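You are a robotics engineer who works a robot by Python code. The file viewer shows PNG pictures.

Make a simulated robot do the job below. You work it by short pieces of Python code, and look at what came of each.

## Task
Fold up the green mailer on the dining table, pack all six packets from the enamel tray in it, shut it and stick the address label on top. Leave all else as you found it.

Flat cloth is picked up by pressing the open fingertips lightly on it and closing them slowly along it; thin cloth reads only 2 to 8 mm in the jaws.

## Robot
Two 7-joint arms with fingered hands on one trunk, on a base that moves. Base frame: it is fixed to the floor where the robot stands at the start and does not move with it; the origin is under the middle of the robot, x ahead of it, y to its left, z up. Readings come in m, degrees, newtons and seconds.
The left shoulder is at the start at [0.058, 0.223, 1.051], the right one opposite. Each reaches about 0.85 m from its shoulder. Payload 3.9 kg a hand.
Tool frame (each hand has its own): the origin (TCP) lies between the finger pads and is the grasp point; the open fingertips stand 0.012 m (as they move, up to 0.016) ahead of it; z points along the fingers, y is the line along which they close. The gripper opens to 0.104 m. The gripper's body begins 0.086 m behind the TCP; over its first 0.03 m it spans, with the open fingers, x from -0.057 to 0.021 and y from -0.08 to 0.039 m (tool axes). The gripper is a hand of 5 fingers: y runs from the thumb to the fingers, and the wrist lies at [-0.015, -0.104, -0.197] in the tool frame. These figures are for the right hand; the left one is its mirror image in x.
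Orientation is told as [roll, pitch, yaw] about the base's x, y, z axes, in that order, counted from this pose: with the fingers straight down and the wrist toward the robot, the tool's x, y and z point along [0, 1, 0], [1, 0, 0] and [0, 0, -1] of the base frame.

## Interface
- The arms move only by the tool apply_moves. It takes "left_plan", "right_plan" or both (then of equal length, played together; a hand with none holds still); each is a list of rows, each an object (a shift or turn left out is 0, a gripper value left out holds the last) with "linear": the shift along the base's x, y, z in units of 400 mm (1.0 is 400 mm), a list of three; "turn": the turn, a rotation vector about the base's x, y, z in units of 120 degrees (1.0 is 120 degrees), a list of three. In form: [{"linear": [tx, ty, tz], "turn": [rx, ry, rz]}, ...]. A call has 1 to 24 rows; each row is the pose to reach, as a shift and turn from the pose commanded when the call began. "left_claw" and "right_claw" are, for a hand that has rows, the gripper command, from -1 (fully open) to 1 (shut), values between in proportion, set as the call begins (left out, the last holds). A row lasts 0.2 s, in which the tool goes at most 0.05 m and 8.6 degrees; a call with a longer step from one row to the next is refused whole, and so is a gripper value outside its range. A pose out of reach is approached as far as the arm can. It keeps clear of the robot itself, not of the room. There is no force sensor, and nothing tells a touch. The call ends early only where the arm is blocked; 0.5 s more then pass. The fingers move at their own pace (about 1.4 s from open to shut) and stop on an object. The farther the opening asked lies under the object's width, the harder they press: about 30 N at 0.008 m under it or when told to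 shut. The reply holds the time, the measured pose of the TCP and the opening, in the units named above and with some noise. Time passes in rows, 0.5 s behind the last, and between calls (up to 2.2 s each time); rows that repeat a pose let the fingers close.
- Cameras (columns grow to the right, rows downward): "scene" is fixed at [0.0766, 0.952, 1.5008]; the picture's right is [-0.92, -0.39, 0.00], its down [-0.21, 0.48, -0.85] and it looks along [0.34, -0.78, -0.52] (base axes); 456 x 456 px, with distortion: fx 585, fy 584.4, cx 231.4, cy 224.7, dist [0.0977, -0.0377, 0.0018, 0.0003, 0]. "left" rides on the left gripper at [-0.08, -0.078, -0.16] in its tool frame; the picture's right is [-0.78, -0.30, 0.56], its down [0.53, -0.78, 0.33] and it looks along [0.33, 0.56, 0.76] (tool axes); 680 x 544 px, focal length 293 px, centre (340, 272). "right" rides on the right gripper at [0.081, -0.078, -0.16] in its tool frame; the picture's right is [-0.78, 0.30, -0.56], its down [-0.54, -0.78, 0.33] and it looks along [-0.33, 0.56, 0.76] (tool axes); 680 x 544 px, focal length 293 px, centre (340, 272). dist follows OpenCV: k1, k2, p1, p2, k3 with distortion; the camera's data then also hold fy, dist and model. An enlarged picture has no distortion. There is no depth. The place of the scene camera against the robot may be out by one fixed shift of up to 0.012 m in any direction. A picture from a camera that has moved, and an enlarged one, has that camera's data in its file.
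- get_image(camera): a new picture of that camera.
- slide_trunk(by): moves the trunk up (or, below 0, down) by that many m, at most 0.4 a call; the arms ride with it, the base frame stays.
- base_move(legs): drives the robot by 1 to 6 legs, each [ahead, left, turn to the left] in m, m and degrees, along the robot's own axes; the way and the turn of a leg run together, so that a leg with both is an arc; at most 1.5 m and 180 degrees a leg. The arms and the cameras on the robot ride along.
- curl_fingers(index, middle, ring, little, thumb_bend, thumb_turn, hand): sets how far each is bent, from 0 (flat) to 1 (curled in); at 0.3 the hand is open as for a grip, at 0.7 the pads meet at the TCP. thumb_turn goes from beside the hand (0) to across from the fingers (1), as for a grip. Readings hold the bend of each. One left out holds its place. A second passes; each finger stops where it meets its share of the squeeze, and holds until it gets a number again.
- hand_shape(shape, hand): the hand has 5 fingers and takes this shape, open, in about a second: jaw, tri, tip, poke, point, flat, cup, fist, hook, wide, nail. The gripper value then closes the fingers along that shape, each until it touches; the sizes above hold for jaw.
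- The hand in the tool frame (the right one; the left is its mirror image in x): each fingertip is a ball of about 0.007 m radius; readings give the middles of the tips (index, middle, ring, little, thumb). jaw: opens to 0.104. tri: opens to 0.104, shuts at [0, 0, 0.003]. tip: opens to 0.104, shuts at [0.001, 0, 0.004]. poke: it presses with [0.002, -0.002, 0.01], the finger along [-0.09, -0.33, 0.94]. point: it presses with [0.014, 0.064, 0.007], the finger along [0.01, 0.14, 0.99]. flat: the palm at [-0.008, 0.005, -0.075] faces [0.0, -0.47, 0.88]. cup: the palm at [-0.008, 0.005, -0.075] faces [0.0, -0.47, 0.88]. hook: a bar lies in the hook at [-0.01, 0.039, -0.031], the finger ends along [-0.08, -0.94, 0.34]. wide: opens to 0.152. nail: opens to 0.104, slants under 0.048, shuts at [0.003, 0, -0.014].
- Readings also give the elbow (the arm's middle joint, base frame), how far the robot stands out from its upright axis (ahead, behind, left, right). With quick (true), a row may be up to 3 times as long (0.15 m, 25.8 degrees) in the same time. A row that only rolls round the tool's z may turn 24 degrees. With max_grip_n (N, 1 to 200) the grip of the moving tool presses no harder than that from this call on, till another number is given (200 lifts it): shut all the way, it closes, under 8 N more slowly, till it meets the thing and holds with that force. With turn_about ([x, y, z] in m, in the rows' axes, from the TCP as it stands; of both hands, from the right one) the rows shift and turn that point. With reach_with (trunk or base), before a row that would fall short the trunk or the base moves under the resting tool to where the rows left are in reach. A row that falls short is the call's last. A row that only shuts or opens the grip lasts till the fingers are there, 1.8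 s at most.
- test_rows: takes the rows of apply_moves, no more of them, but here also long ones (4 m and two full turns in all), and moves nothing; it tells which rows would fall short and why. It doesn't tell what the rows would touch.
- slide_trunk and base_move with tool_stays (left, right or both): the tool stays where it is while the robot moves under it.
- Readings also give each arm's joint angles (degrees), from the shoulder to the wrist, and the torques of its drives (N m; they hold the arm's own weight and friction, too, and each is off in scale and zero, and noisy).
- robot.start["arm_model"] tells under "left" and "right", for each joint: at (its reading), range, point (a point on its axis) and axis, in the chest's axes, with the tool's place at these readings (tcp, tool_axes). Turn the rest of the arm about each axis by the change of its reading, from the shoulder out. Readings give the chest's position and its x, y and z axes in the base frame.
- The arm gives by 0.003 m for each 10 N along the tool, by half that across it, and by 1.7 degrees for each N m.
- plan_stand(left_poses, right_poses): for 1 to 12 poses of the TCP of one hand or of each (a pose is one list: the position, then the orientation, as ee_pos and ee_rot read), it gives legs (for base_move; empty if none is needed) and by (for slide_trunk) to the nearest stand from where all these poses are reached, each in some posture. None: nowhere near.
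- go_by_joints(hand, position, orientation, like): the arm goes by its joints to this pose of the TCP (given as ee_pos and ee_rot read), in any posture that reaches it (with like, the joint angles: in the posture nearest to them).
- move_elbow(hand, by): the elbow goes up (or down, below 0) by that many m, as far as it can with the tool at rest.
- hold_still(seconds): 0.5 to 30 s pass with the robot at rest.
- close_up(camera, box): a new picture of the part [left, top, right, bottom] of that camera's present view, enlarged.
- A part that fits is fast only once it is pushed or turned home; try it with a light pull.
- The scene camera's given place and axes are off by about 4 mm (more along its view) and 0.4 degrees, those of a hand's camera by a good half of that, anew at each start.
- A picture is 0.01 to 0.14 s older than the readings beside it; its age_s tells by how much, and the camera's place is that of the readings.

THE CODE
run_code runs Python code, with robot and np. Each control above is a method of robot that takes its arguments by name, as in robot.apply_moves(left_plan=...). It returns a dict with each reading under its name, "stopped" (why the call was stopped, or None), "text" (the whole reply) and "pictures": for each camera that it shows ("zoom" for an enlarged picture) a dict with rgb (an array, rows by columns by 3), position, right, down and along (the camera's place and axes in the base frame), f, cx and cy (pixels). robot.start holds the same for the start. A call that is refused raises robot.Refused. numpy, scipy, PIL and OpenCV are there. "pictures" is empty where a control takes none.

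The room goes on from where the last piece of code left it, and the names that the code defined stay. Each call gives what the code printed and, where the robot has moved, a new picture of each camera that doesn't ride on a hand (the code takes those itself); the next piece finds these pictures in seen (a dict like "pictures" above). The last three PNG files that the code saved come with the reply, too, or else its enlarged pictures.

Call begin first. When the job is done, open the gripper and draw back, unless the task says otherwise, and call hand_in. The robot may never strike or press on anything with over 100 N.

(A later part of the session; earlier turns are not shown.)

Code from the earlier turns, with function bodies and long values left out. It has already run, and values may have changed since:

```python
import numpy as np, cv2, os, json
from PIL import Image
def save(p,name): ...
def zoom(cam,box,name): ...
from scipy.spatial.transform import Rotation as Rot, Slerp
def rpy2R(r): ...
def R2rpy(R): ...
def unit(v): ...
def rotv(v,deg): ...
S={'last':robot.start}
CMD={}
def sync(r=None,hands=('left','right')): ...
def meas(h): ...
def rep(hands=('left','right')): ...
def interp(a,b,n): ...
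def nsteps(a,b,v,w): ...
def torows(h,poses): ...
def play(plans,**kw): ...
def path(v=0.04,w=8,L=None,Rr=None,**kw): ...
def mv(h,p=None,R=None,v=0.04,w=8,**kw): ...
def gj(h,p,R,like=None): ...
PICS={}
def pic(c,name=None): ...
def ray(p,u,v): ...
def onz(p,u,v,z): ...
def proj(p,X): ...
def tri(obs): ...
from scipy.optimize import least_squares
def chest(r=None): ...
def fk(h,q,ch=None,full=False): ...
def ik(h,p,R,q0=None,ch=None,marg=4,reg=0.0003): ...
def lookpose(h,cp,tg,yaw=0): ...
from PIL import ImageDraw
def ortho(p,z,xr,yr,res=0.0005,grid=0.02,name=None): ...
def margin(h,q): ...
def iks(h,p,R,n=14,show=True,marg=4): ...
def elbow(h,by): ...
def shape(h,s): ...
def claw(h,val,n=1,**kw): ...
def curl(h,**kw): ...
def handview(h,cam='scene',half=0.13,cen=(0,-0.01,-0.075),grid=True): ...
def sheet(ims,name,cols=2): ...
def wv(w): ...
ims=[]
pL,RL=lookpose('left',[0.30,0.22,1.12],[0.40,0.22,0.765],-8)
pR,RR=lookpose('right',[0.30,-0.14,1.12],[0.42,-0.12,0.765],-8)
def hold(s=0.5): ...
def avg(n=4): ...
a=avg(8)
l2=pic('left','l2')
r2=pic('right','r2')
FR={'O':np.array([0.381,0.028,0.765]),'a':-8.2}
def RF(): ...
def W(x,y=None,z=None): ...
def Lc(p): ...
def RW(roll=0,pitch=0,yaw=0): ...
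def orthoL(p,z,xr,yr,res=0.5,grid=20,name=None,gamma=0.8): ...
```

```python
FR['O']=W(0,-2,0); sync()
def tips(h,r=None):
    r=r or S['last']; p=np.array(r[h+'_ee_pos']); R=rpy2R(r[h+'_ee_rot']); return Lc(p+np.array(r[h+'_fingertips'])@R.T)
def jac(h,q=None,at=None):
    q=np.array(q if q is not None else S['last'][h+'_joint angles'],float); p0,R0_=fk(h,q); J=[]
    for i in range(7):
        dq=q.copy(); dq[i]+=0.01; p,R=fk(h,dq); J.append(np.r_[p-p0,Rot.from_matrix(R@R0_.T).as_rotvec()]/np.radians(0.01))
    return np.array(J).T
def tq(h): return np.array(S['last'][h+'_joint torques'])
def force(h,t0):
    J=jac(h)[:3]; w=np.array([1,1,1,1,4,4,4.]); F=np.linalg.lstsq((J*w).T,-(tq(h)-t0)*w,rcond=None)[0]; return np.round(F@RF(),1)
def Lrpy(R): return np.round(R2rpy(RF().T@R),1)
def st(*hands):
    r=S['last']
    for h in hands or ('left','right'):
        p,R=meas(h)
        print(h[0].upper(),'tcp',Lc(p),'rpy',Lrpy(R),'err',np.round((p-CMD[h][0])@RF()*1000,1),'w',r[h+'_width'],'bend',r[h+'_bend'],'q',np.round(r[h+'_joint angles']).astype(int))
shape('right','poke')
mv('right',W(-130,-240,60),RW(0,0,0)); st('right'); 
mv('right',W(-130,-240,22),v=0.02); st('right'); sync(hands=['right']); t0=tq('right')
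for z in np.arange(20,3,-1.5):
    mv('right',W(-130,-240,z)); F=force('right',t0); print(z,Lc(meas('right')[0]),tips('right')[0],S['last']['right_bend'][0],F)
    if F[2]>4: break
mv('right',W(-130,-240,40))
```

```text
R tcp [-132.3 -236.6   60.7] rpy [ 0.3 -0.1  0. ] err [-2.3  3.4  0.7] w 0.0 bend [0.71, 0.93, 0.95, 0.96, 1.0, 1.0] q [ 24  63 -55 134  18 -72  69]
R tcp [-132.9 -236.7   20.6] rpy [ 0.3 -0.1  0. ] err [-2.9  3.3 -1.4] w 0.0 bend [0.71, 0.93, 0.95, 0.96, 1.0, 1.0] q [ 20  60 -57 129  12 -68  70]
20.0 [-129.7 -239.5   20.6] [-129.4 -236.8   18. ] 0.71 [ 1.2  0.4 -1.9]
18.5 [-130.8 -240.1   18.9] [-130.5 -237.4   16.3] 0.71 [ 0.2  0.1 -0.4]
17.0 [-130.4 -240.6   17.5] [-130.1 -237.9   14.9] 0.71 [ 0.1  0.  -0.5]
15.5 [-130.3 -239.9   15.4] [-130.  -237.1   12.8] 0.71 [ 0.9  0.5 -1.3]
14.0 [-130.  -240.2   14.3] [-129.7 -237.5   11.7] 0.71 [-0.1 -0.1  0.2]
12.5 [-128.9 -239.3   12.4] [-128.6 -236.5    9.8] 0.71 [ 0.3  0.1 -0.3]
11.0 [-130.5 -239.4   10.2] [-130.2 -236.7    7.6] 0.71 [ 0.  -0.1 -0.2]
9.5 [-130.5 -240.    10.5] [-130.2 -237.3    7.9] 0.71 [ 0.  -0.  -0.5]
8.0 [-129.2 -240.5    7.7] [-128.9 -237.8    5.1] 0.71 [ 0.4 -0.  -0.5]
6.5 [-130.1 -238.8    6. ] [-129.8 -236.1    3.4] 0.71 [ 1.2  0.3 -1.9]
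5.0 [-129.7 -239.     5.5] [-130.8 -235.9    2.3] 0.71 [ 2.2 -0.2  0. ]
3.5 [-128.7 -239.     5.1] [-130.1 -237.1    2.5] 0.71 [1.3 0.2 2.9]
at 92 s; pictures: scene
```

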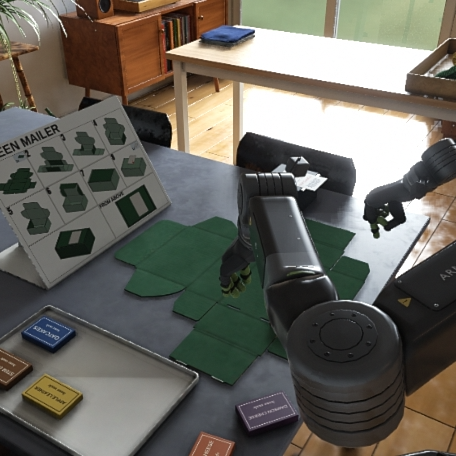

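```python
def settle(*hands):
    play({h:[CMD[h]] for h in hands})
mv('right',W(-100,-260,200),RW(0,0,0)); shape('left','poke')
CAL={'left':[],'right':[]}
def calview(h,cp,tg,yaw):
    p,R=lookpose(h,W(cp),W(tg),yaw-8.2)
    q,e=ik(h,p,R)
    if e>1e-3 or Lc(p)[2]<70: print('skip',cp,yaw,e,Lc(p)); return
    mv(h,p,R); e1=np.round((meas(h)[0]-p)*1000,1); settle(h); print(h,e1,np.round((meas(h)[0]-p)*1000,1),np.round(S['last'][h+'_joint angles']))
    CAL[h].append(pic(h))
for cp,tg,yaw in [((-60,130,330),(20,130,0),0),((-120,60,300),(30,90,0),10),((0,180,300),(-30,80,0),-40),((-20,200,380),(-60,60,0),-65),((-150,220,290),(0,120,0),-20)]:
    calview('left',cp,tg,yaw)
mv('left',W(-100,330,220),RW(0,0,0))
for cp,tg,yaw in [((-60,-130,330),(20,-130,0),0),((-120,-60,300),(30,-90,0),-10),((0,-180,300),(-30,-80,0),40),((-20,-200,380),(-60,-60,0),65),((-150,-220,290),(0,-120,0),20)]:
    calview('right',cp,tg,yaw)
sheet([orthoL(p,-1.5,(-200,400),(-320,320),res=1.6,grid=0) for h in CAL for p in CAL[h]],'o1',cols=4)
```

```text
left [1.2 3.4 2.3] [0.7 3.6 0.8] [ 63.  53. -69. 109.  73. -69.  54.]
left [1.2 2.6 2.1] [1.  2.6 2.5] [ 57.  48. -73. 123.  41. -71.  82.]
left [ 3.2  3.8 -1.7] [ 3.4  4.  -1.9] [ 66.  35. -71.  65. 107. -86. -17.]
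left [ 5.   2.8 -1.7] [ 5.2  3.3 -1.8] [ 73.  34. -69.  69. 109. -98. -33.]
left [ 2.9  3.  -2.9] [ 2.9  3.1 -2.8] [ 51.  67. -68. 111.  90. -44.   7.]
right [2.6 2.9 0.1] [2.5 2.9 0.1] [ 48.  43. -48. 108.  64. -82.  51.]
right [ 1.4 -2.5 -1.4] [ 1.1 -2.3 -1.4] [ 41.  38. -54. 121.  36. -81.  70.]
right [-0.1 -0.4 -0.2] [-0.4 -0.5 -0.5] [ 58.  29. -53.  66.  93. -94. -13.]
right [-1.7 -0.8 -0.1] [-1.6 -0.7 -0.2] [  66.   30.  -55.   70.   99. -105.  -29.]
right [ 0.8  0.4 -0.6] [ 0.3  0.8 -0.2] [ 34.  59. -45. 112.  80. -55.  10.]
at 118 s; pictures: scene, o1.png
```

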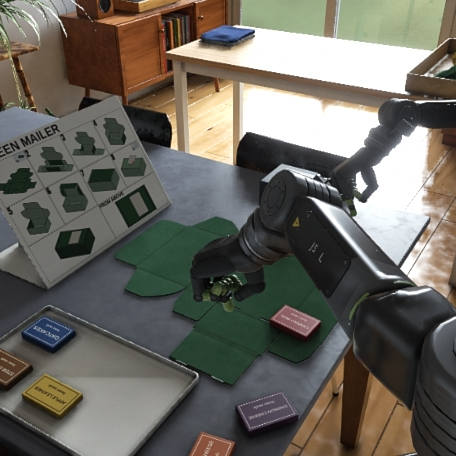

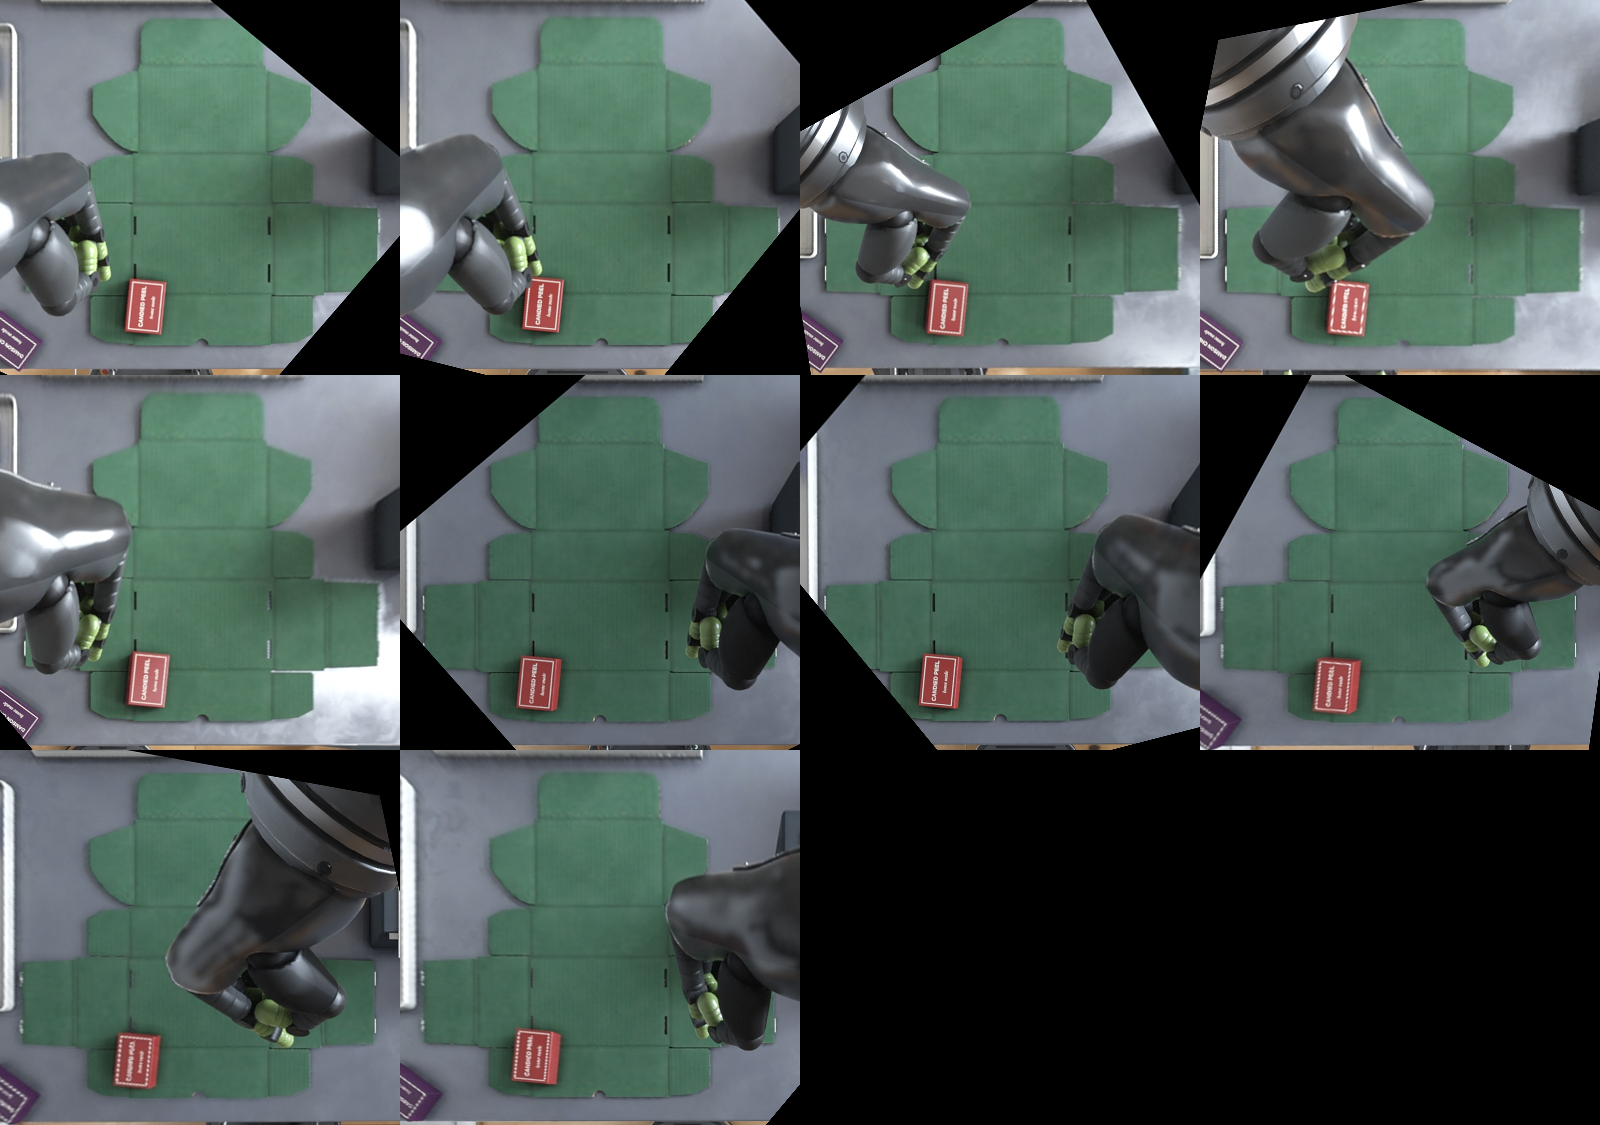

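```python
FR['O'][2]=0.7605
ZB=3.0
feats=[(-152,0),(37,106),(37,-106),(-37,-106),(151,104),(151,-104),(289,100),(289,-100),(258,173),(258,-173),(358,88),(358,-88),(72,177),(72,-177),(-74,177),(-74,-177),(-140,170),(-140,-170),(64,278),(64,-278),(-66,278),(-66,-278),(135,175),(135,-175)]
def gch(im):
    im=im.astype(np.float32)+5; return ((im[...,1]-im[...,0]*0.5-im[...,2]*0.5)/im.sum(2)).astype(np.float32)
def patch(p,f,h,res=0.5): return orthoL(p,ZB,(f[0]-h,f[0]+h),(f[1]-h,f[1]+h),res=res,grid=0,gamma=1)
views=[('left',l2)]+[('left',p) for p in CAL['left']]+[('right',r2)]+[('right',p) for p in CAL['right']]+[('scene',pic('scene'))]
OBS=[]
for j,f in enumerate(feats):
    big=[gch(patch(p,f,26)) for h,p in views]
    best=None
    for ref in range(len(views)-1):
        t=big[ref][24:-24,24:-24]
        if t.std()<0.012: continue
        ms=[]
        for i,b in enumerate(big):
            m=cv2.matchTemplate(b,t,cv2.TM_CCOEFF_NORMED); _,s,_,loc=cv2.minMaxLoc(m)
            if s>0.88 and 0<loc[0]<48 and 0<loc[1]<48: ms.append((i,loc,s))
        sc=sum(m[2] for m in ms)
        if best is None or sc>best[0]: best=(sc,ms)
    if best and len(best[1])>=3:
        for i,loc,s in best[1]:
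            X=W(f[0]-(loc[1]-24)*0.5,f[1]-(loc[0]-24)*0.5,ZB); OBS.append((i,j,proj(views[i][1],X)[0]))
print(len(OBS),np.bincount([o[0] for o in OBS]))
def corr(p,c):
    Rc=np.stack([p['right'],p['down'],p['along']],1); q=dict(p)
    U,_,Vt=np.linalg.svd(Rc); Rc=U@Vt
    Rn=Rc@Rot.from_rotvec(np.radians(c[3:6])).as_matrix()
    q['position']=p['position']+Rc@np.array(c[:3])/1000; q['right'],q['down'],q['along']=Rn.T; return q
ci={'left':0,'right':1,'scene':2}
def res(x):
    C=x[:18].reshape(3,6); F=x[18:18+3*len(feats)].reshape(-1,3); V=x[18+3*len(feats):].reshape(-1,6)
    pv=[corr(p,C[ci[h]]+V[i]) for i,(h,p) in enumerate(views)]
    r=[(proj(pv[i],W(F[j]))[0]-uv)/0.5 for i,j,uv in OBS]
    return np.r_[np.ravel(r),(C[:2]/[2.5,2.5,3,.25,.25,.25]).ravel(),C[2]/[8,8,8,.4,.4,.4],(F[:,2]-ZB-0.5)/1.5,((F[:,:2]-feats)/10).ravel(),(V/[.6,.6,.6,.12,.12,.12]).ravel()]
x0=np.r_[np.zeros(18),np.c_[feats,np.full(len(feats),ZB)].ravel(),np.zeros(6*len(views))]
s=least_squares(res,x0,loss='soft_l1',max_nfev=25)
print(np.std(res(x0)[:2*len(OBS)])*.5,np.std(s.fun[:2*len(OBS)])*.5); CC=dict(zip(ci,s.x[:18].reshape(3,6))); print(CC)
print(np.round(s.x[18:18+3*len(feats)].reshape(-1,3),1).tolist()); print(np.round(s.x[18+3*len(feats):].reshape(-1,6),2))
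```

```text
214 [18 16 14 17 17 19 20 16 14 17 16 18 12]
2.1302638005032364 0.6479678393187674
{'left': array([ 0.1652,  2.0426,  1.414 , -0.015 ,  0.1773, -0.0627]), 'right': array([ 2.0169,  0.8606, -0.8954, -0.1084, -0.0722,  0.0832]), 'scene': array([ 1.0418,  0.4914, -1.9084,  0.0634, -0.18  ,  0.0619])}
[[-151.2, -2.6, 3.9], [36.3, 103.6, 3.5], [35.0, -101.4, 3.4], [-38.6, -101.8, 3.1], [152.2, 105.0, -0.2], [152.4, -104.0, 0.9], [283.2, 101.4, 3.3], [282.5, -97.8, 3.5], [254.5, 174.2, 4.0], [251.2, -169.7, 3.9], [353.4, 89.9, 4.4], [355.9, -91.5, 4.7], [71.6, 175.4, 3.1], [68.7, -174.5, 3.4], [-74.9, 177.7, 3.5], [-75.2, -179.6, 3.3], [-140.7, 170.8, 3.4], [-139.0, -171.8, 3.5], [66.0, 273.8, 3.6], [63.7, -276.7, 3.1], [-67.1, 279.4, 3.3], [-67.4, -280.8, 3.5], [136.7, 170.2, 3.7], [130.4, -166.3, 6.6]]
[[-0.84 -0.14 -0.14  0.07 -0.06 -0.06]
 [ 0.09  0.44  0.04 -0.03 -0.05  0.01]
 [ 0.06  0.53 -0.12 -0.11 -0.02 -0.02]
 [ 0.5  -0.44 -0.3  -0.03  0.13  0.11]
 [ 0.19  0.05  0.17  0.    0.03  0.  ]
 [-0.24 -0.26  0.47  0.1   0.03 -0.04]
 [ 0.2   0.2  -0.47 -0.04 -0.01  0.01]
 [-0.2  -0.64  1.14  0.04 -0.02 -0.08]
 [-0.34 -0.2  -0.41  0.02 -0.05  0.04]
 [-0.17  0.35 -0.06  0.03  0.03  0.08]
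 [ 0.09  0.49  0.28 -0.08  0.01  0.02]
 [ 0.68 -0.22 -0.06  0.    0.02 -0.06]
 [ 0.   -0.   -0.    0.01 -0.01  0.01]]
at 118 s; pictures: none, as the robot has not moved
```

```python
def pic(c,name=None):
    p=corr(robot.get_image(camera=c)['pictures'][c],CC[c])
    if name: save(p,name+'.png'); PICS[name]=p
    return p
def zoom(c,box,name=None):
    p=corr(robot.close_up(camera=c,box=[int(round(b)) for b in box])['pictures']['zoom'],CC[c])
    if name: save(p,name+'.png'); PICS[name]=p
    return p
def onzL(p,u,v,z): return Lc(onz(p,u,v,FR['O'][2]+z/1000))
def triL(obs):
    X,e=tri(obs); return Lc(X),e
a=corr(CAL['left'][4],CC['left']); b=corr(CAL['right'][0],CC['right'])
A=orthoL(a,3,(-200,400),(-320,320),name='o1');B=orthoL(b,3,(-200,400),(-320,320),name='o2');
```

```text
at 118 s; pictures: o1.png, o2.png
```

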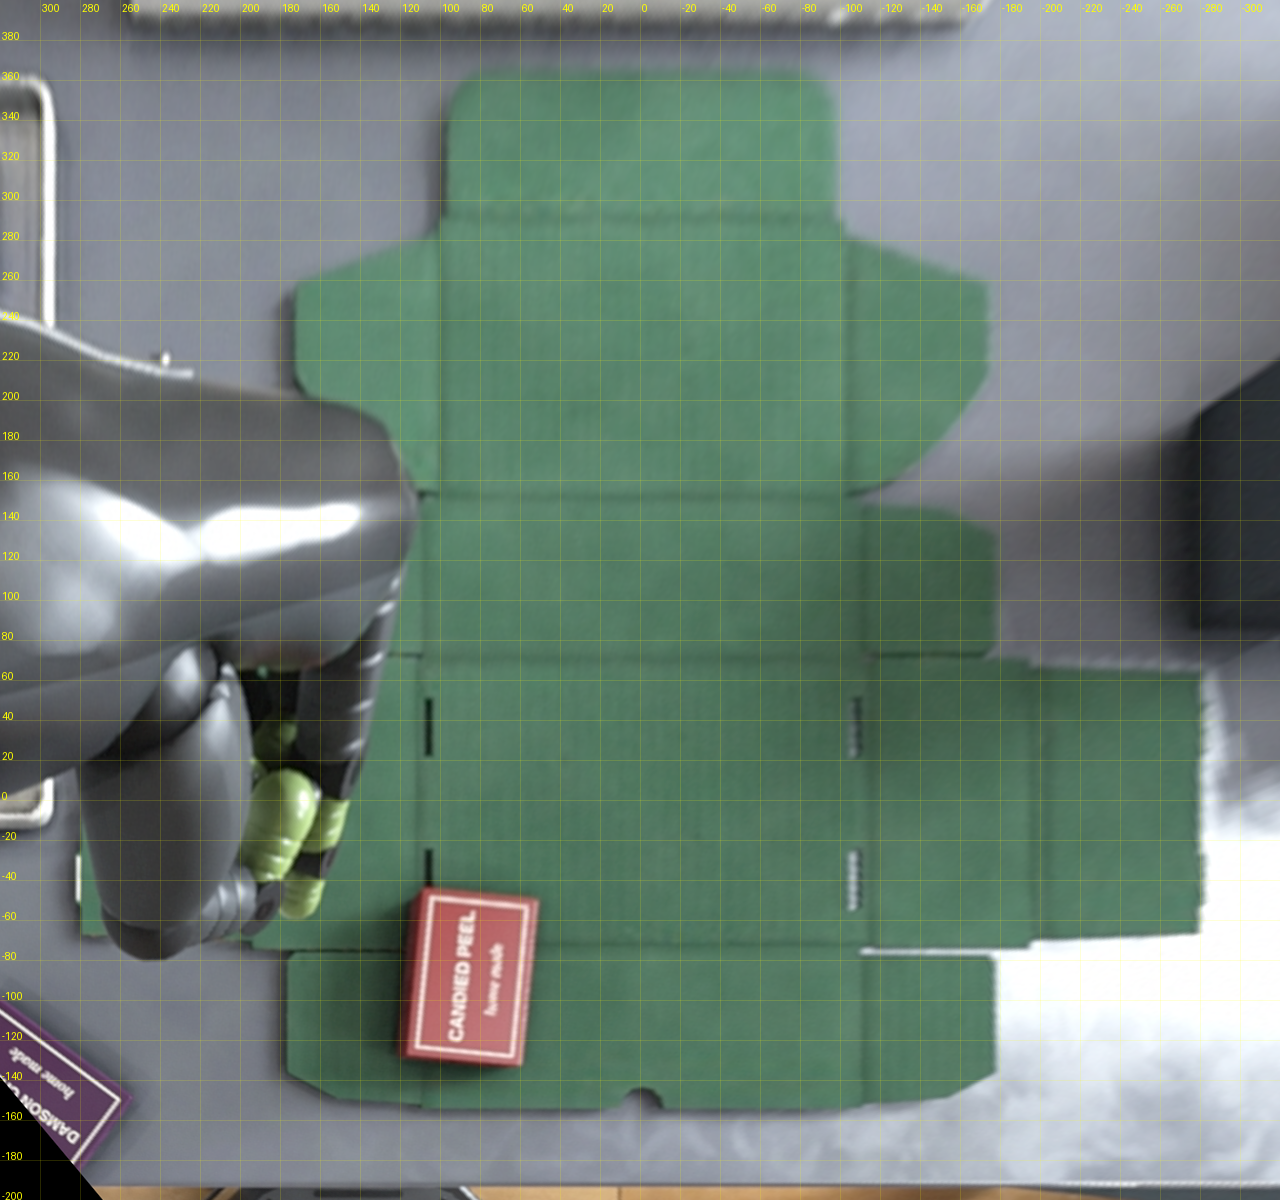

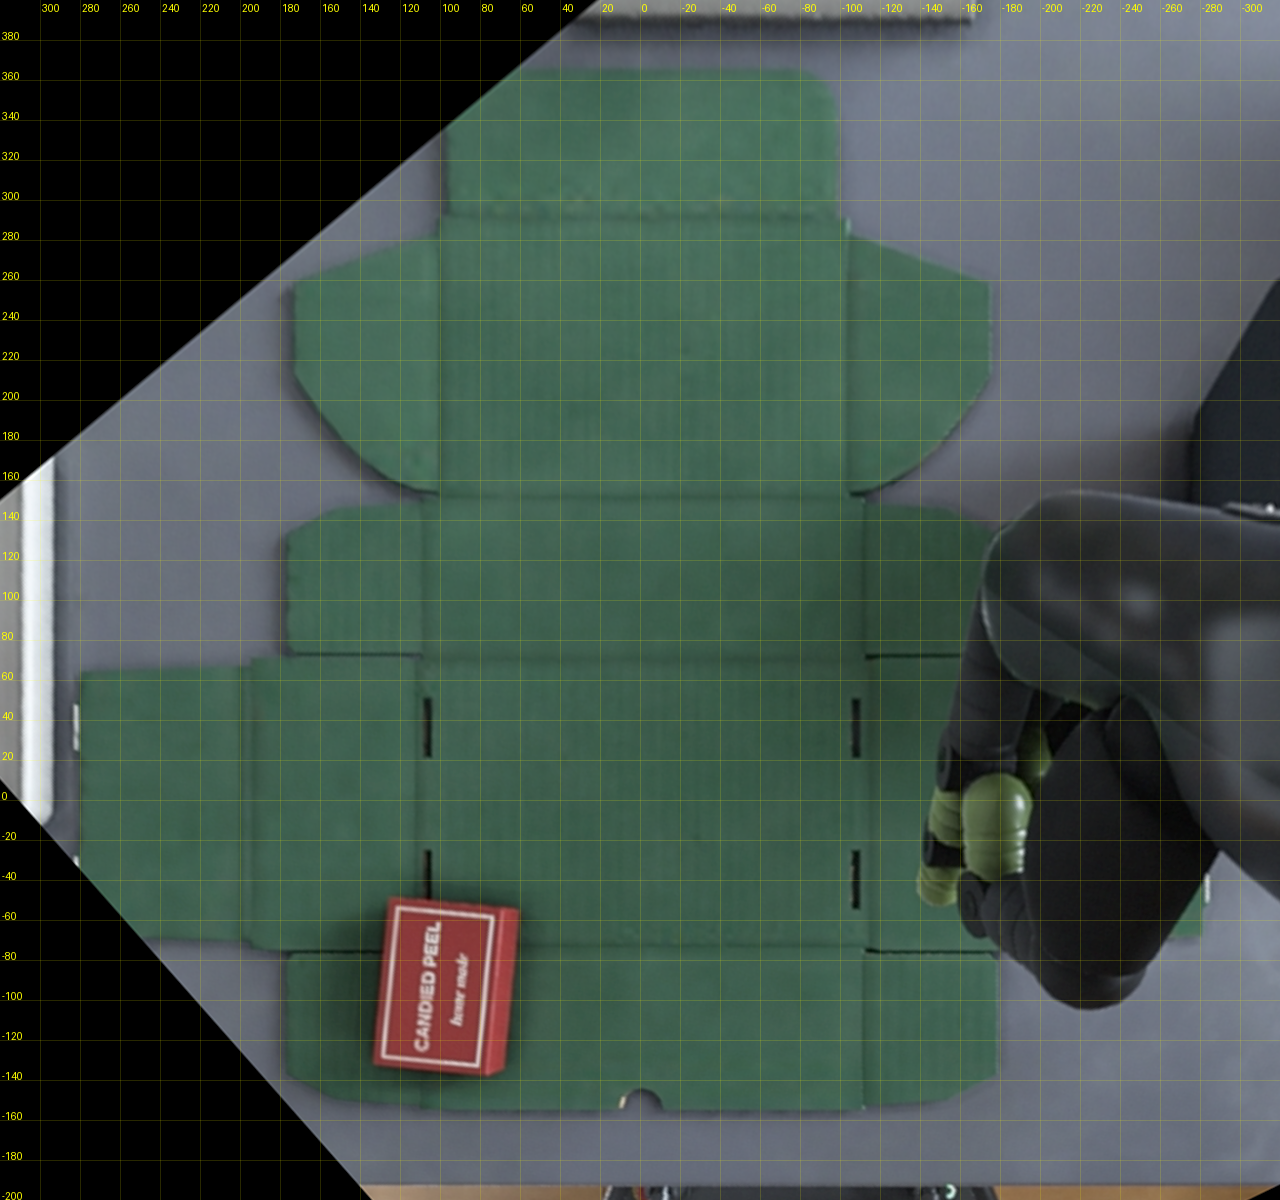

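```python
def o2uv(p,u,v,xr1=400,yr1=320,res=0.5,z=3): return proj(p,W(xr1-v*res,yr1-u*res,z))[0]
cs=[]
for A_,B_ in zip([(425,887),(538,899),(521,1064),(407,1055)],[(389,897),(503,908),(487,1075),(373,1064)]):
    X,e=triL([(a,*o2uv(a,*A_)),(b,*o2uv(b,*B_))]); print(X,e); cs.append(X)
cs=np.array(cs); c=cs.mean(0); d=(cs[0]+cs[1]-cs[2]-cs[3])/2; ang=np.degrees(np.arctan2(d[1],d[0])); print(c,np.linalg.norm(d),np.linalg.norm(cs[0]-cs[1]),ang)
OFF={'left':np.zeros(3),'right':np.zeros(3)}
def fix(*hands):
    "absorb tracking error in free air and go to the target again"
    tg={h:CMD[h] for h in hands}
    for h in hands: CMD[h]=meas(h)
    play({h:[tg[h]] for h in hands})
mv('right',W(-100,-260,200),RW(0,0,0))
shape('left','tri'); claw('left',-1,n=4)
mv('left',W(c[0],c[1]-3,120),RW(0,0,ang)); mv('left',W(c[0],c[1]-3,50),v=0.02); st('left'); fix('left'); st('left'); print(tips('left'))
pic('left','l');
```

```text
[-49.1 113.8  18.4] [array([-0., -0.]), array([-0.,  0.])]
[-54.4  59.8  17.6] [array([-0.1, -0. ]), array([-0. ,  0.1])]
[-133.5   67.7   17.6] [array([0.7, 0.2]), array([ 0.4, -0.6])]
[-128.7  122.    17.7] [array([0.2, 0. ]), array([ 0.1, -0.1])]
[-91.425  90.825  17.825] 79.75805601943918 54.265366487290954 -5.792796495032162
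L tcp [-87.3  91.2  49.3] rpy [ 0.2  0.1 -5.8] err [ 4.1  3.3 -0.7] w 0.0973 bend [0.31, 0.3, 0.95, 0.96, 0.34, 0.97] q [ 48  40 -80 122  17 -81  75]
L tcp [-90.5  88.8  50.6] rpy [-0.2 -0.1 -5.7] err [0.9 1.  0.6] w 0.0973 bend [0.31, 0.3, 0.95, 0.96, 0.34, 0.97] q [ 48  40 -80 122  16 -81  76]
[[ -36.3   75.    45.8]
 [ -31.1   91.6   45.9]
 [ -95.8  114.7  105.1]
 [ -94.6  126.8  111.9]
 [-148.8   93.3   48.1]]
at 126 s; pictures: scene, l.png
```

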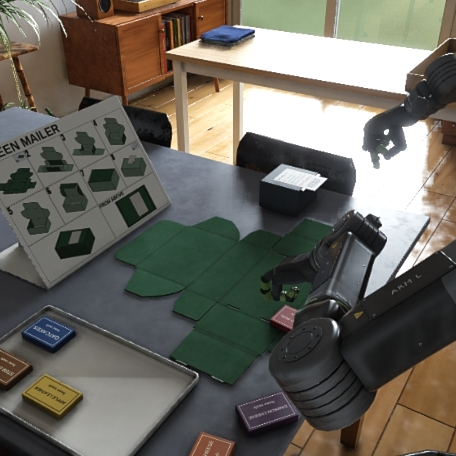

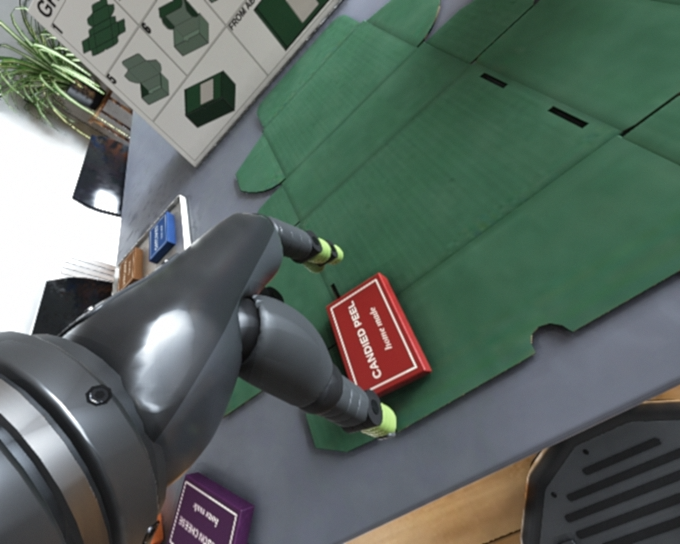

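```python
mv('left',W(c[0],c[1]-2,16.5),v=0.012); st('left'); print(tips('left'))
claw('left',1,n=3,max_grip_n=12); st('left'); print(tips('left'))
mv('left',W(c[0],c[1]-2,110),v=0.015); st('left'); pic('left','l');
```

```text
L tcp [-95.9  90.7  15.9] rpy [-0.2  0.  -5.8] err [-4.5  1.9 -0.6] w 0.0973 bend [0.31, 0.3, 0.95, 0.96, 0.34, 0.97] q [ 44  40 -81 119  12 -77  77]
[[ -41.8   76.9   11. ]
 [ -36.6   93.4   11.1]
 [-101.1  116.7   70.4]
 [ -99.8  128.7   77.2]
 [-154.3   95.3   13.5]]
L tcp [-95.9  90.7  16.3] rpy [-0.2 -0.1 -5.8] err [-4.5  1.9 -0.2] w 0.0796 bend [0.35, 0.38, 0.99, 1.0, 0.44, 0.99] q [ 44  40 -81 119  12 -77  77]
[[ -46.    77.3   10.7]
 [ -48.    94.4   12.3]
 [-100.5  115.9   77.1]
 [ -99.1  128.2   82.7]
 [-137.7   94.2   13.3]]
L tcp [-93.9  90.6 109.4] rpy [-0.2 -0.1 -5.8] err [-2.5  1.8 -0.6] w 0.0795 bend [0.35, 0.39, 1.0, 1.0, 0.44, 0.99] q [ 53  41 -76 130  24 -89  75]
at 133 s; pictures: scene, l.png
```

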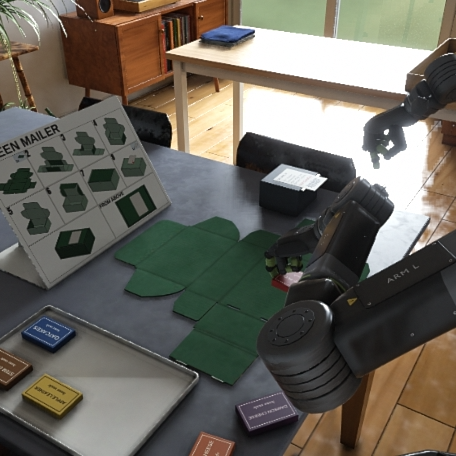

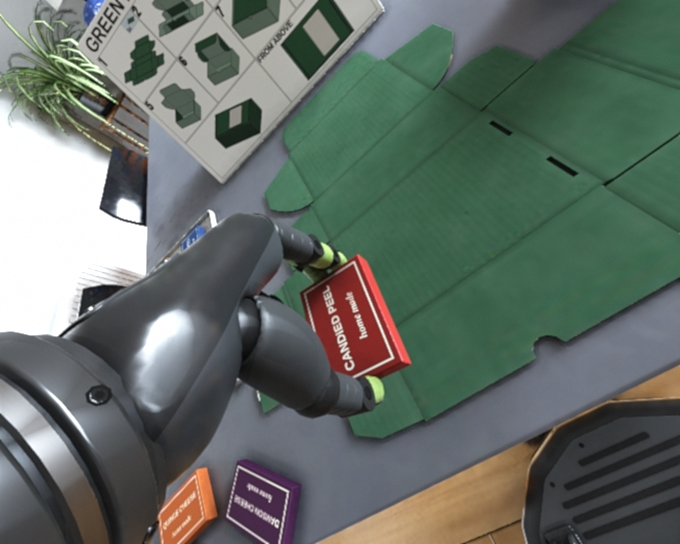

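```python
def dbg(h): r=S['last']; print('  ',h,'err',np.round((meas(h)[0]-CMD[h][0])@RF()*1000,1),'chest',r['chest position'],r['chest axes'][0],r['robot x, y, heading'])
dbg('left')
mv('left',W(70,385,110),RW(0,0,0)); dbg('left'); hold(1); dbg('left'); settle('left'); dbg('left')
mv('left',W(70,385,40),v=0.02); dbg('left'); 
l=pic('left','l'); t0=tq('left')
```

```text
left err [-2.5  1.8 -0.6] chest [-0.1156, 0.0895, 1.1925] [0.989, -0.1451, -0.0277] [-0.0943, 0.0877, -8.2]
   left err [ 0.5  2.4 -2.1] chest [-0.1153, 0.0906, 1.1919] [0.989, -0.1451, -0.0281] [-0.0943, 0.0877, -8.2]
   left err [ 0.3  2.9 -1.3] chest [-0.1156, 0.0904, 1.1919] [0.989, -0.1451, -0.0279] [-0.0943, 0.0877, -8.2]
   left err [ 0.  -0.2 -1.1] chest [-0.1156, 0.0904, 1.1919] [0.989, -0.1451, -0.0279] [-0.0943, 0.0877, -8.2]
   left err [-0.4  2.5 -0.8] chest [-0.1152, 0.09, 1.1928] [0.989, -0.1451, -0.0276] [-0.0943, 0.0877, -8.2]
at 138 s; pictures: scene, l.png
```

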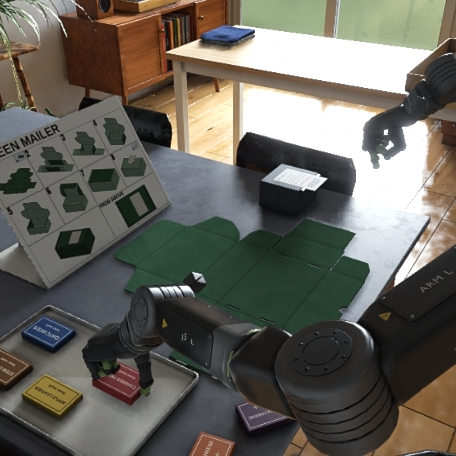

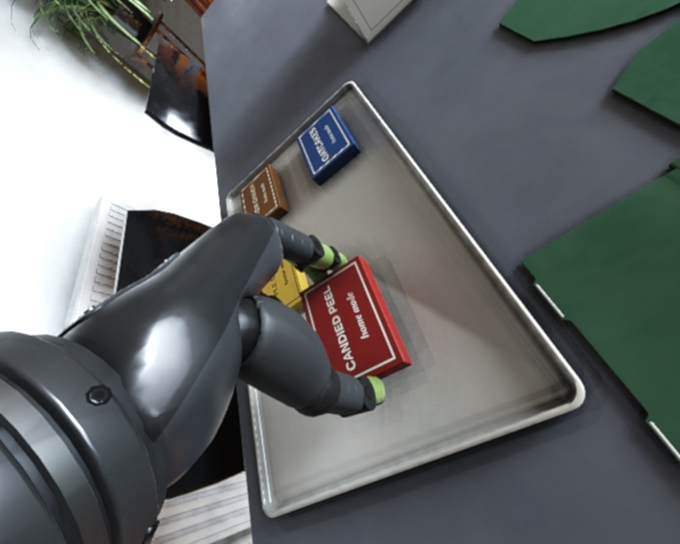

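```python
for z in [22,19,17]:
    mv('left',W(70,385,z),v=0.01); print(z,Lc(meas('left')[0]),force('left',t0))
claw('left',-1,n=4); mv('left',W(70,385,120),v=0.03); st('left'); pic('left','l');
```

```text
22 [ 69.2 386.7  20.3] [ 0.3 -0.8 -1.3]
19 [ 68.5 386.4  17.7] [ 0.3 -0.1  0.5]
17 [ 68.6 385.9  17.9] [-1.1  0.4  2.6]
L tcp [ 67.7 383.8 121.1] rpy [-0.1 -0.2 -0. ] err [-2.3 -1.2  1.1] w 0.0982 bend [0.3, 0.3, 0.95, 0.96, 0.34, 0.97] q [ 59  64 -66  90  58 -51  31]
at 147 s; pictures: scene, l.png
```

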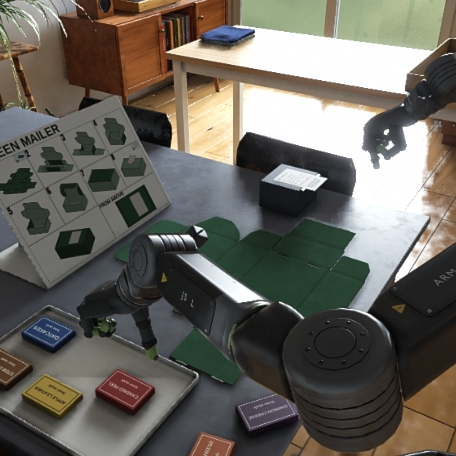

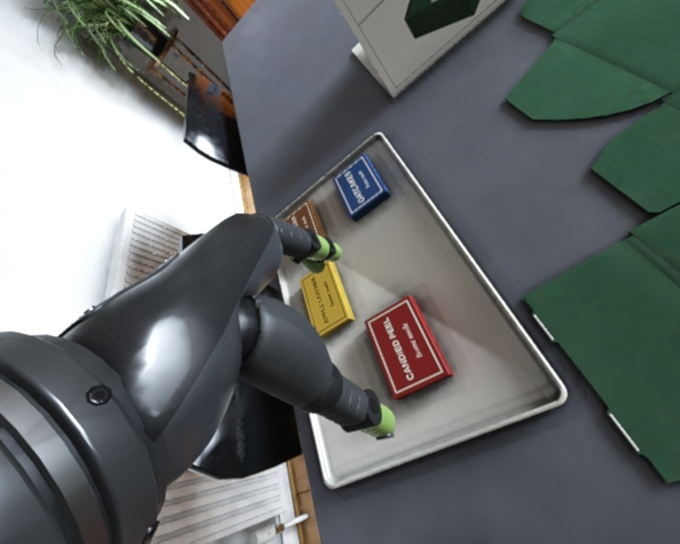

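```python
def TP(h,tip,R,t=(-0.011,0.059,0.004)):
    "TCP such that tool point t (right-hand coords) is at local tip"
    t=np.array(t,float)*([1,1,1] if h=='right' else [-1,1,1]); return W(tip)-R@t
for h,tip,yaw in [('left',(-65,270,8),90),('right',(-65,-300,8),-90),('left',(-65,60,90),90),('right',(-225,-15,8),180),('right',(-225,-15,8),-135),('left',(-225,0,8),180),('left',(310,0,8),0),('right',(310,0,8),0)]:
    R=RW(0,50,yaw); print(h,tip,yaw); o=iks(h,TP(h,tip,R),R,n=10,show=False)
    for m,q,el in o[:3]: print('   ',round(m),np.round(q),Lc(el))
print(Lc(chest()[0]))
```

```text
left (-65, 270, 8) 90
    45 [ 71.  61. -94.  99. -93.  62. -53.] [-294.4  492.5  367.2]
    45 [ 72.  61. -95.  99.  87. -62. 127.] [-293.1  492.4  370.1]
    32 [ 37.  54. -46.  99.  71. -83. 123.] [-330.7  471.7  270.1]
right (-65, -300, 8) -90
    44 [  78.   61. -103.   98.  -89.   59.  -56.] [-295.2 -507.6  387.4]
    29 [  32.   52.  -39.   98. -110.   86.  -61.] [-341.8 -481.1  260.3]
    27 [  31.   51.  -36.   98. -112.   88.  -62.] [-343.9 -476.3  252.1]
left (-65, 60, 90) 90
    31 [  67.   33.  -75.  105. -105.   84.  -22.] [-200.4  380.8  317.5]
    20 [  56.   29.  -60.  105. -112.   95.  -26.] [-216.6  362.2  267.4]
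    14 [ 67.  34. -75. 105.  76. -84. 158.] [-200.   381.1  319. ]
right (-225, -15, 8) 180
    17 [  58.   17.  -97.  123. -139.   98.  106.] [-199.  -304.4  251.7]
    4 [ -8. -12. -41. 123. 155. 111.  27.] [-501.2 -148.4  116.3]
    4 [  35.   15.  -77.  123. -155.  111.   86.] [-282.2 -298.5  166.9]
right (-225, -15, 8) -135
    17 [  66.   23. -104.  127.   45.  -81. -116.] [-186.5 -338.8  292.6]
    17 [  83.   16. -120.  127. -131.   66.   78.] [-147.7 -303.1  376.7]
    17 [  63.   23. -101.  127. -136.   82.   62.] [-192.9 -341.2  282.5]
left (-225, 0, 8) 180
    20 [  62.   16. -101.  123. -136.   95.  110.] [-183.   284.9  270.9]
    7 [  42.   16.  -84.  123. -149.  108.   93.] [-250.1  289.4  190.5]
    7 [  42.   16.  -83.  123. -149.  108.   93.] [-251.2  289.2  189.5]
left (310, 0, 8) 0
right (310, 0, 8) 0
[-500.2   -7.6  432.3]
at 147 s; pictures: none, as the robot has not moved
```

```python
mv('left',W(-120,470,170),RW(0,10,0)); l=pic('left','l')
orthoL(l,15,(-220,380),(200,600),res=0.6,name='o1');
```

```text
at 149 s; pictures: scene, l.png, o1.png
```

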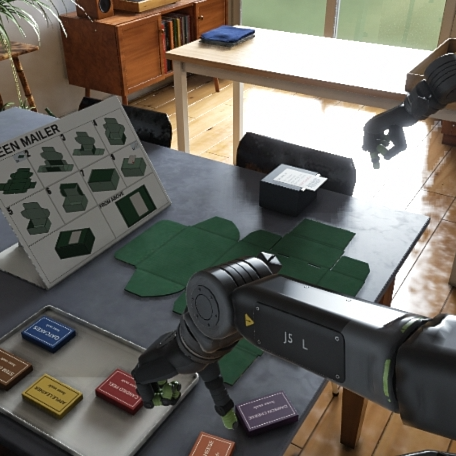

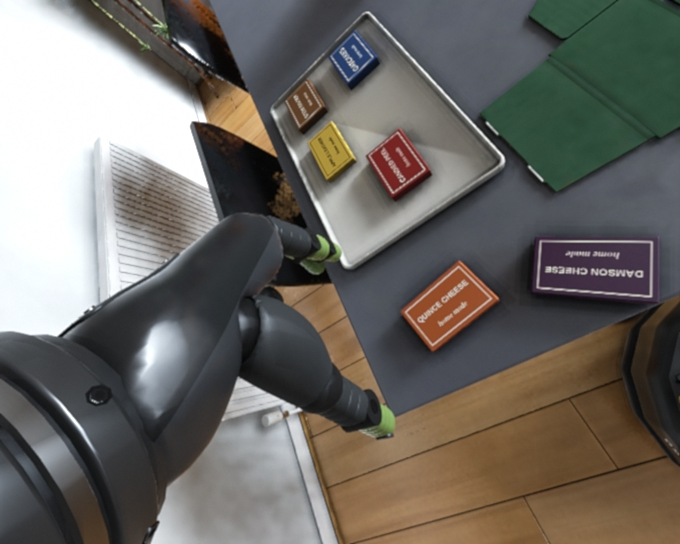

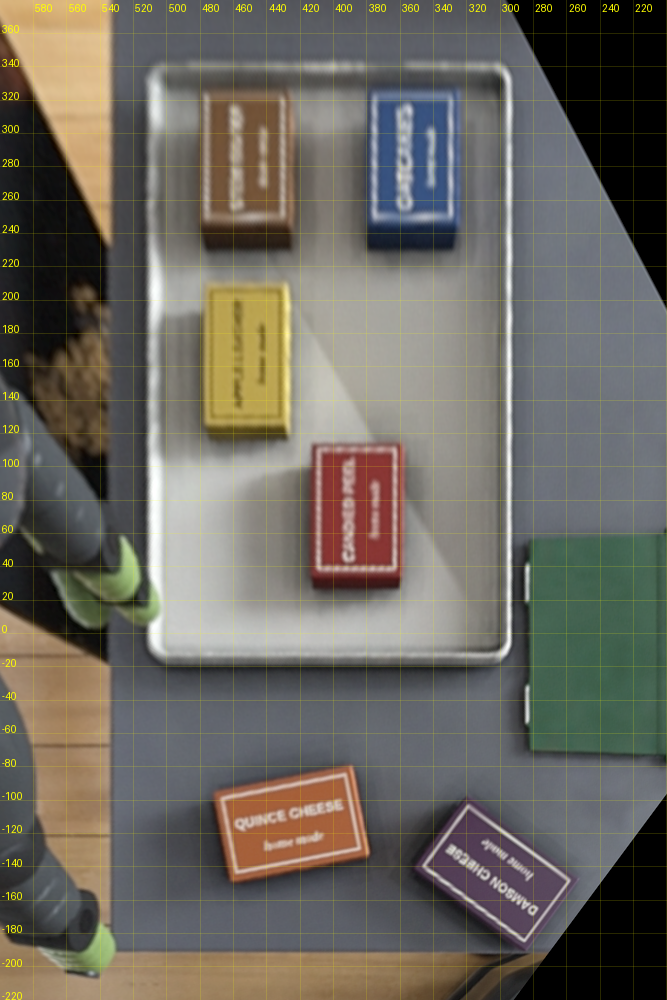

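```python
def go(h,p,R=None,v=0.04,w=8,**kw): return mv(h,W(p),R,v=v,w=w,**kw)
def pickpk(h,x,y,yaw,z0=0,op=0.078,zup=100):
    R=RW(0,0,yaw); off=rotv([0,0,1],yaw)@np.array([0,-1.0 if h=='left' else 1.0,0])
    go(h,(x+off[0],y+off[1],z0+zup),R,**{h+'_claw':wv(op)})
    go(h,(x+off[0],y+off[1],z0+36),v=0.02); st(h); 
    if np.abs(meas(h)[0]-CMD[h][0]).max()>0.003: fix(h)
    go(h,(x+off[0],y+off[1],z0+14),v=0.008); st(h); print(tips(h)[[0,1,4]])
    claw(h,1,n=2,max_grip_n=12); st(h)
    go(h,(x+off[0],y+off[1],z0+zup),v=0.015); st(h)
pickpk('left',-144,302,-36.4); pic('left','l');
```

```text
L tcp [-142.8  300.1   35. ] rpy [ -0.2  -0.2 -36.2] err [ 1.8 -1.1 -1. ] w 0.0777 bend [0.4, 0.4, 0.95, 0.96, 0.41, 0.99] q [ 41  84 -78 120  53 -24  15]
L tcp [-143.9  303.    15.3] rpy [ -0.2  -0.2 -36.2] err [0.7 1.8 1.3] w 0.0777 bend [0.4, 0.4, 0.95, 0.96, 0.41, 0.99] q [ 42  81 -83 117  50 -21  17]
[[-111.3  269.1   11.4]
 [-101.1  283.4   11.5]
 [-180.7  330.4   12.1]]
L tcp [-144.1  303.    15.5] rpy [ -0.1  -0.2 -36.2] err [0.5 1.8 1.5] w 0.0518 bend [0.51, 0.5, 0.95, 0.96, 0.5, 1.0] q [ 42  81 -82 117  50 -21  17]
L tcp [-145.5  301.8   98.9] rpy [ -0.1  -0.2 -36.2] err [-0.9  0.6 -1.1] w 0.0486 bend [0.51, 0.51, 1.0, 1.0, 0.52, 1.0] q [ 49  90 -77 127  65 -30   9]
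at 157 s; pictures: scene, l.png
```

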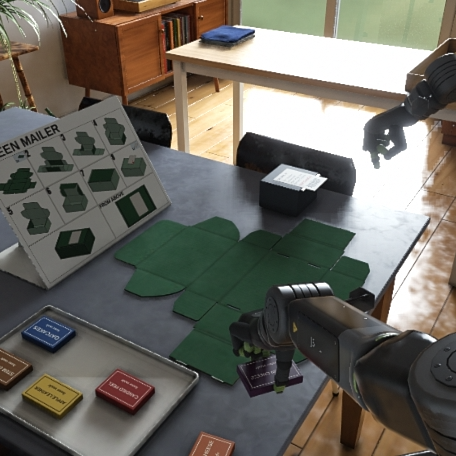

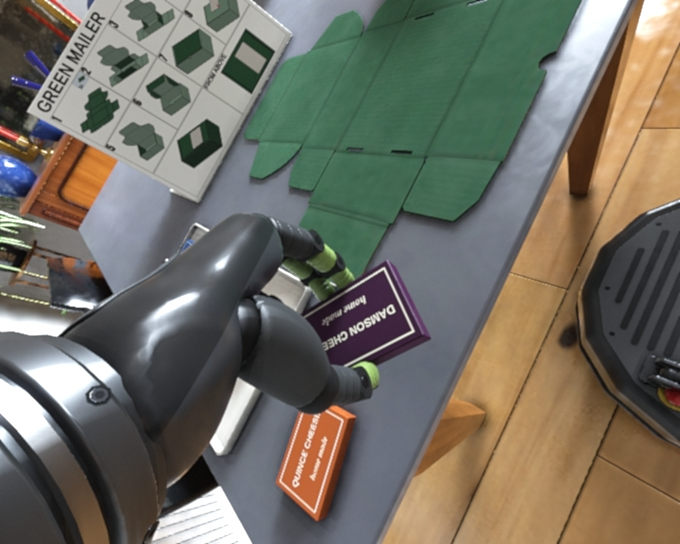

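```python
def placepk(h,x,y,yaw,z0=3,op=0.07,zup=100):
    go(h,(x,y,z0+zup),RW(0,0,yaw)); go(h,(x,y,z0+26),v=0.02); t0=tq(h)
    go(h,(x,y,z0+15),v=0.006); print(Lc(meas(h)[0]),force(h,t0))
    claw(h,wv(op),n=3); go(h,(x,y,z0+zup),v=0.025)
placepk('left',178,362,0)
pickpk('left',-114,425,10.7); pic('left','l');
```

```text
[177.4 363.5  18.6] [1.4 0.3 1.3]
L tcp [-117.   425.5   33.9] rpy [-0.1 -0.1 11. ] err [-3.2  1.5 -2.1] w 0.08 bend [0.4, 0.4, 0.95, 0.96, 0.39, 0.99] q [ 40  88 -78 115  23 -37  78]
L tcp [-115.6  425.4   14.4] rpy [-0.1 -0.1 11. ] err [-1.8  1.4  0.4] w 0.08 bend [0.4, 0.4, 0.95, 0.96, 0.39, 0.99] q [ 38  85 -78 112  19 -36  81]
[[ -68.1  425.4   11.8]
 [ -72.1  442.    10.7]
 [-162.9  415.7   11.9]]
L tcp [-115.7  425.8   13.4] rpy [ 0.  -0.1 11. ] err [-1.9  1.8 -0.6] w 0.0489 bend [0.52, 0.53, 0.97, 0.98, 0.5, 1.0] q [ 38  85 -79 112  19 -36  81]
L tcp [-112.9  424.5  100.9] rpy [ 0.  -0.1 11. ] err [0.9 0.5 0.9] w 0.0476 bend [0.53, 0.53, 1.0, 1.0, 0.5, 1.0] q [ 43  94 -72 122  37 -41  68]
at 174 s; pictures: scene, l.png
```

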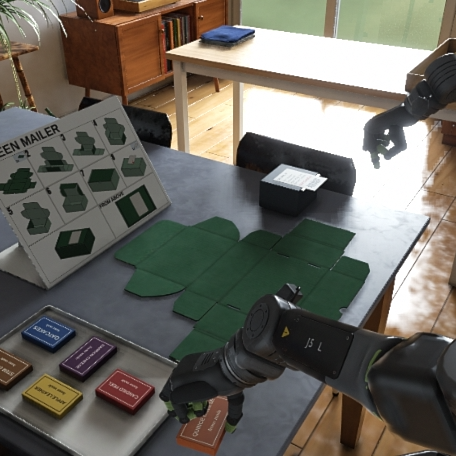

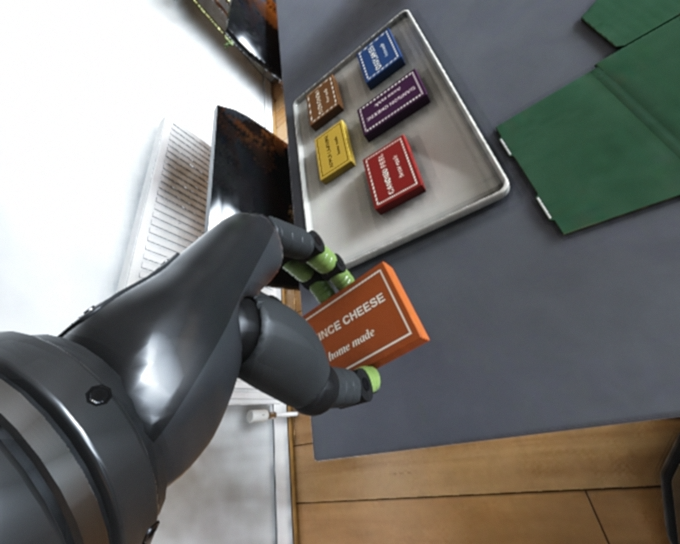

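```python
placepk('left',-85,455,0,z0=0)
shape('left','jaw'); claw('left',-1,n=3); shape('right','jaw'); claw('right',-1,n=3)
path(L=[(W(0,170,100),RW(0,0,0))],Rr=[(W(0,-170,100),RW(0,0,0))]); st()
print(tips('left'),tips('right'))
```

```text
[-84.6 456.6  14.5] [0.4 0.3 0.3]
L tcp [ -0.7 170.  100.3] rpy [ 0.1 -0.2  0.2] err [-0.7  0.   0.3] w 0.1023 bend [0.33, 0.3, 0.3, 0.31, 0.3, 0.97] q [ 53  46 -68 113  30 -76  64]
R tcp [  -0.4 -168.3   97.9] rpy [-0.3 -0.1 -0.1] err [-0.4  1.7 -2.1] w 0.1038 bend [0.3, 0.3, 0.3, 0.32, 0.3, 0.97] q [ 43  39 -54 113  25 -82  56]
[[ 53.9 164.6  96.9]
 [ 58.1 181.   97.8]
 [ 59.8 197.8 100.4]
 [ 55.6 213.5 118.4]
 [-59.7 170.5  98.2]] [[  59.2 -162.5   94.8]
 [  58.6 -179.7   94.2]
 [  58.2 -194.4   98.1]
 [  55.5 -211.6  116. ]
 [ -60.4 -168.6   96.8]]
at 186 s; pictures: scene
```

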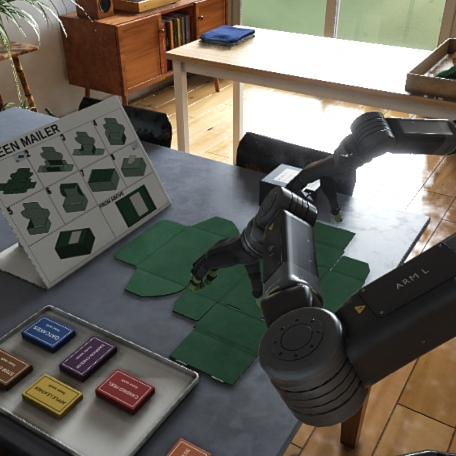

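```python
def both(pl,pr,Rl=None,Rr=None,v=0.04,w=8,**kw):
    return path(v,w,L=[(None if pl is None else W(pl),Rl)],Rr=[(None if pr is None else W(pr),Rr)],**kw)
both((5,150,22),(5,-150,22),RW(0,-1.5,0),RW(0,-1.5,0),v=0.02); st(); tL,tR=tq('left'),tq('right')
for z in [15,13,11.5,10]:
    both((5,150,z),(5,-150,z),v=0.005); print(z,tips('left')[[0,1,4],2],force('left',tL),tips('right')[[0,1,4],2],force('right',tR))
st()
```

```text
L tcp [  5.5 150.8  19.2] rpy [-0.2 -1.6  0.2] err [ 0.5  0.8 -2.8] w 0.1023 bend [0.33, 0.3, 0.3, 0.31, 0.3, 0.97] q [ 45  41 -71 104  19 -68  68]
R tcp [   4.3 -149.7   21.9] rpy [-0.2 -1.2 -0.2] err [-0.7  0.3 -0.1] w 0.1038 bend [0.3, 0.3, 0.3, 0.32, 0.3, 0.97] q [ 37  35 -59 104  16 -72  59]
15 [12.6 13.6 11.2] [-0.1 -0.3  0. ] [13.  12.4 12.7] [-0.7 -0.5  1.2]
13 [10.1 11.1  8.8] [-0.2 -0.  -0.3] [10.1  9.5  9.6] [-0.8 -1.4  2.2]
11.5 [10.5 11.5  9.2] [-0.7 -0.1  1. ] [10.6  9.6  8.6] [-1.7 -0.9  4.9]
10 [ 9.4 10.   8.7] [-0.1 -0.1  2.6] [10.4  9.2  8.2] [-0.4 -0.6  5.1]
L tcp [  2.7 150.4  11.6] rpy [-0.2 -1.5  0.2] err [-2.3  0.4  1.6] w 0.0969 bend [0.33, 0.3, 0.3, 0.31, 0.34, 0.97] q [ 44  41 -71 103  18 -67  68]
R tcp [   3.7 -148.7   11.8] rpy [-0.1 -1.7 -0.2] err [-1.3  1.3  1.8] w 0.0988 bend [0.3, 0.3, 0.3, 0.31, 0.34, 0.97] q [ 36  34 -59 102  14 -71  60]
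at 192 s; pictures: scene
```

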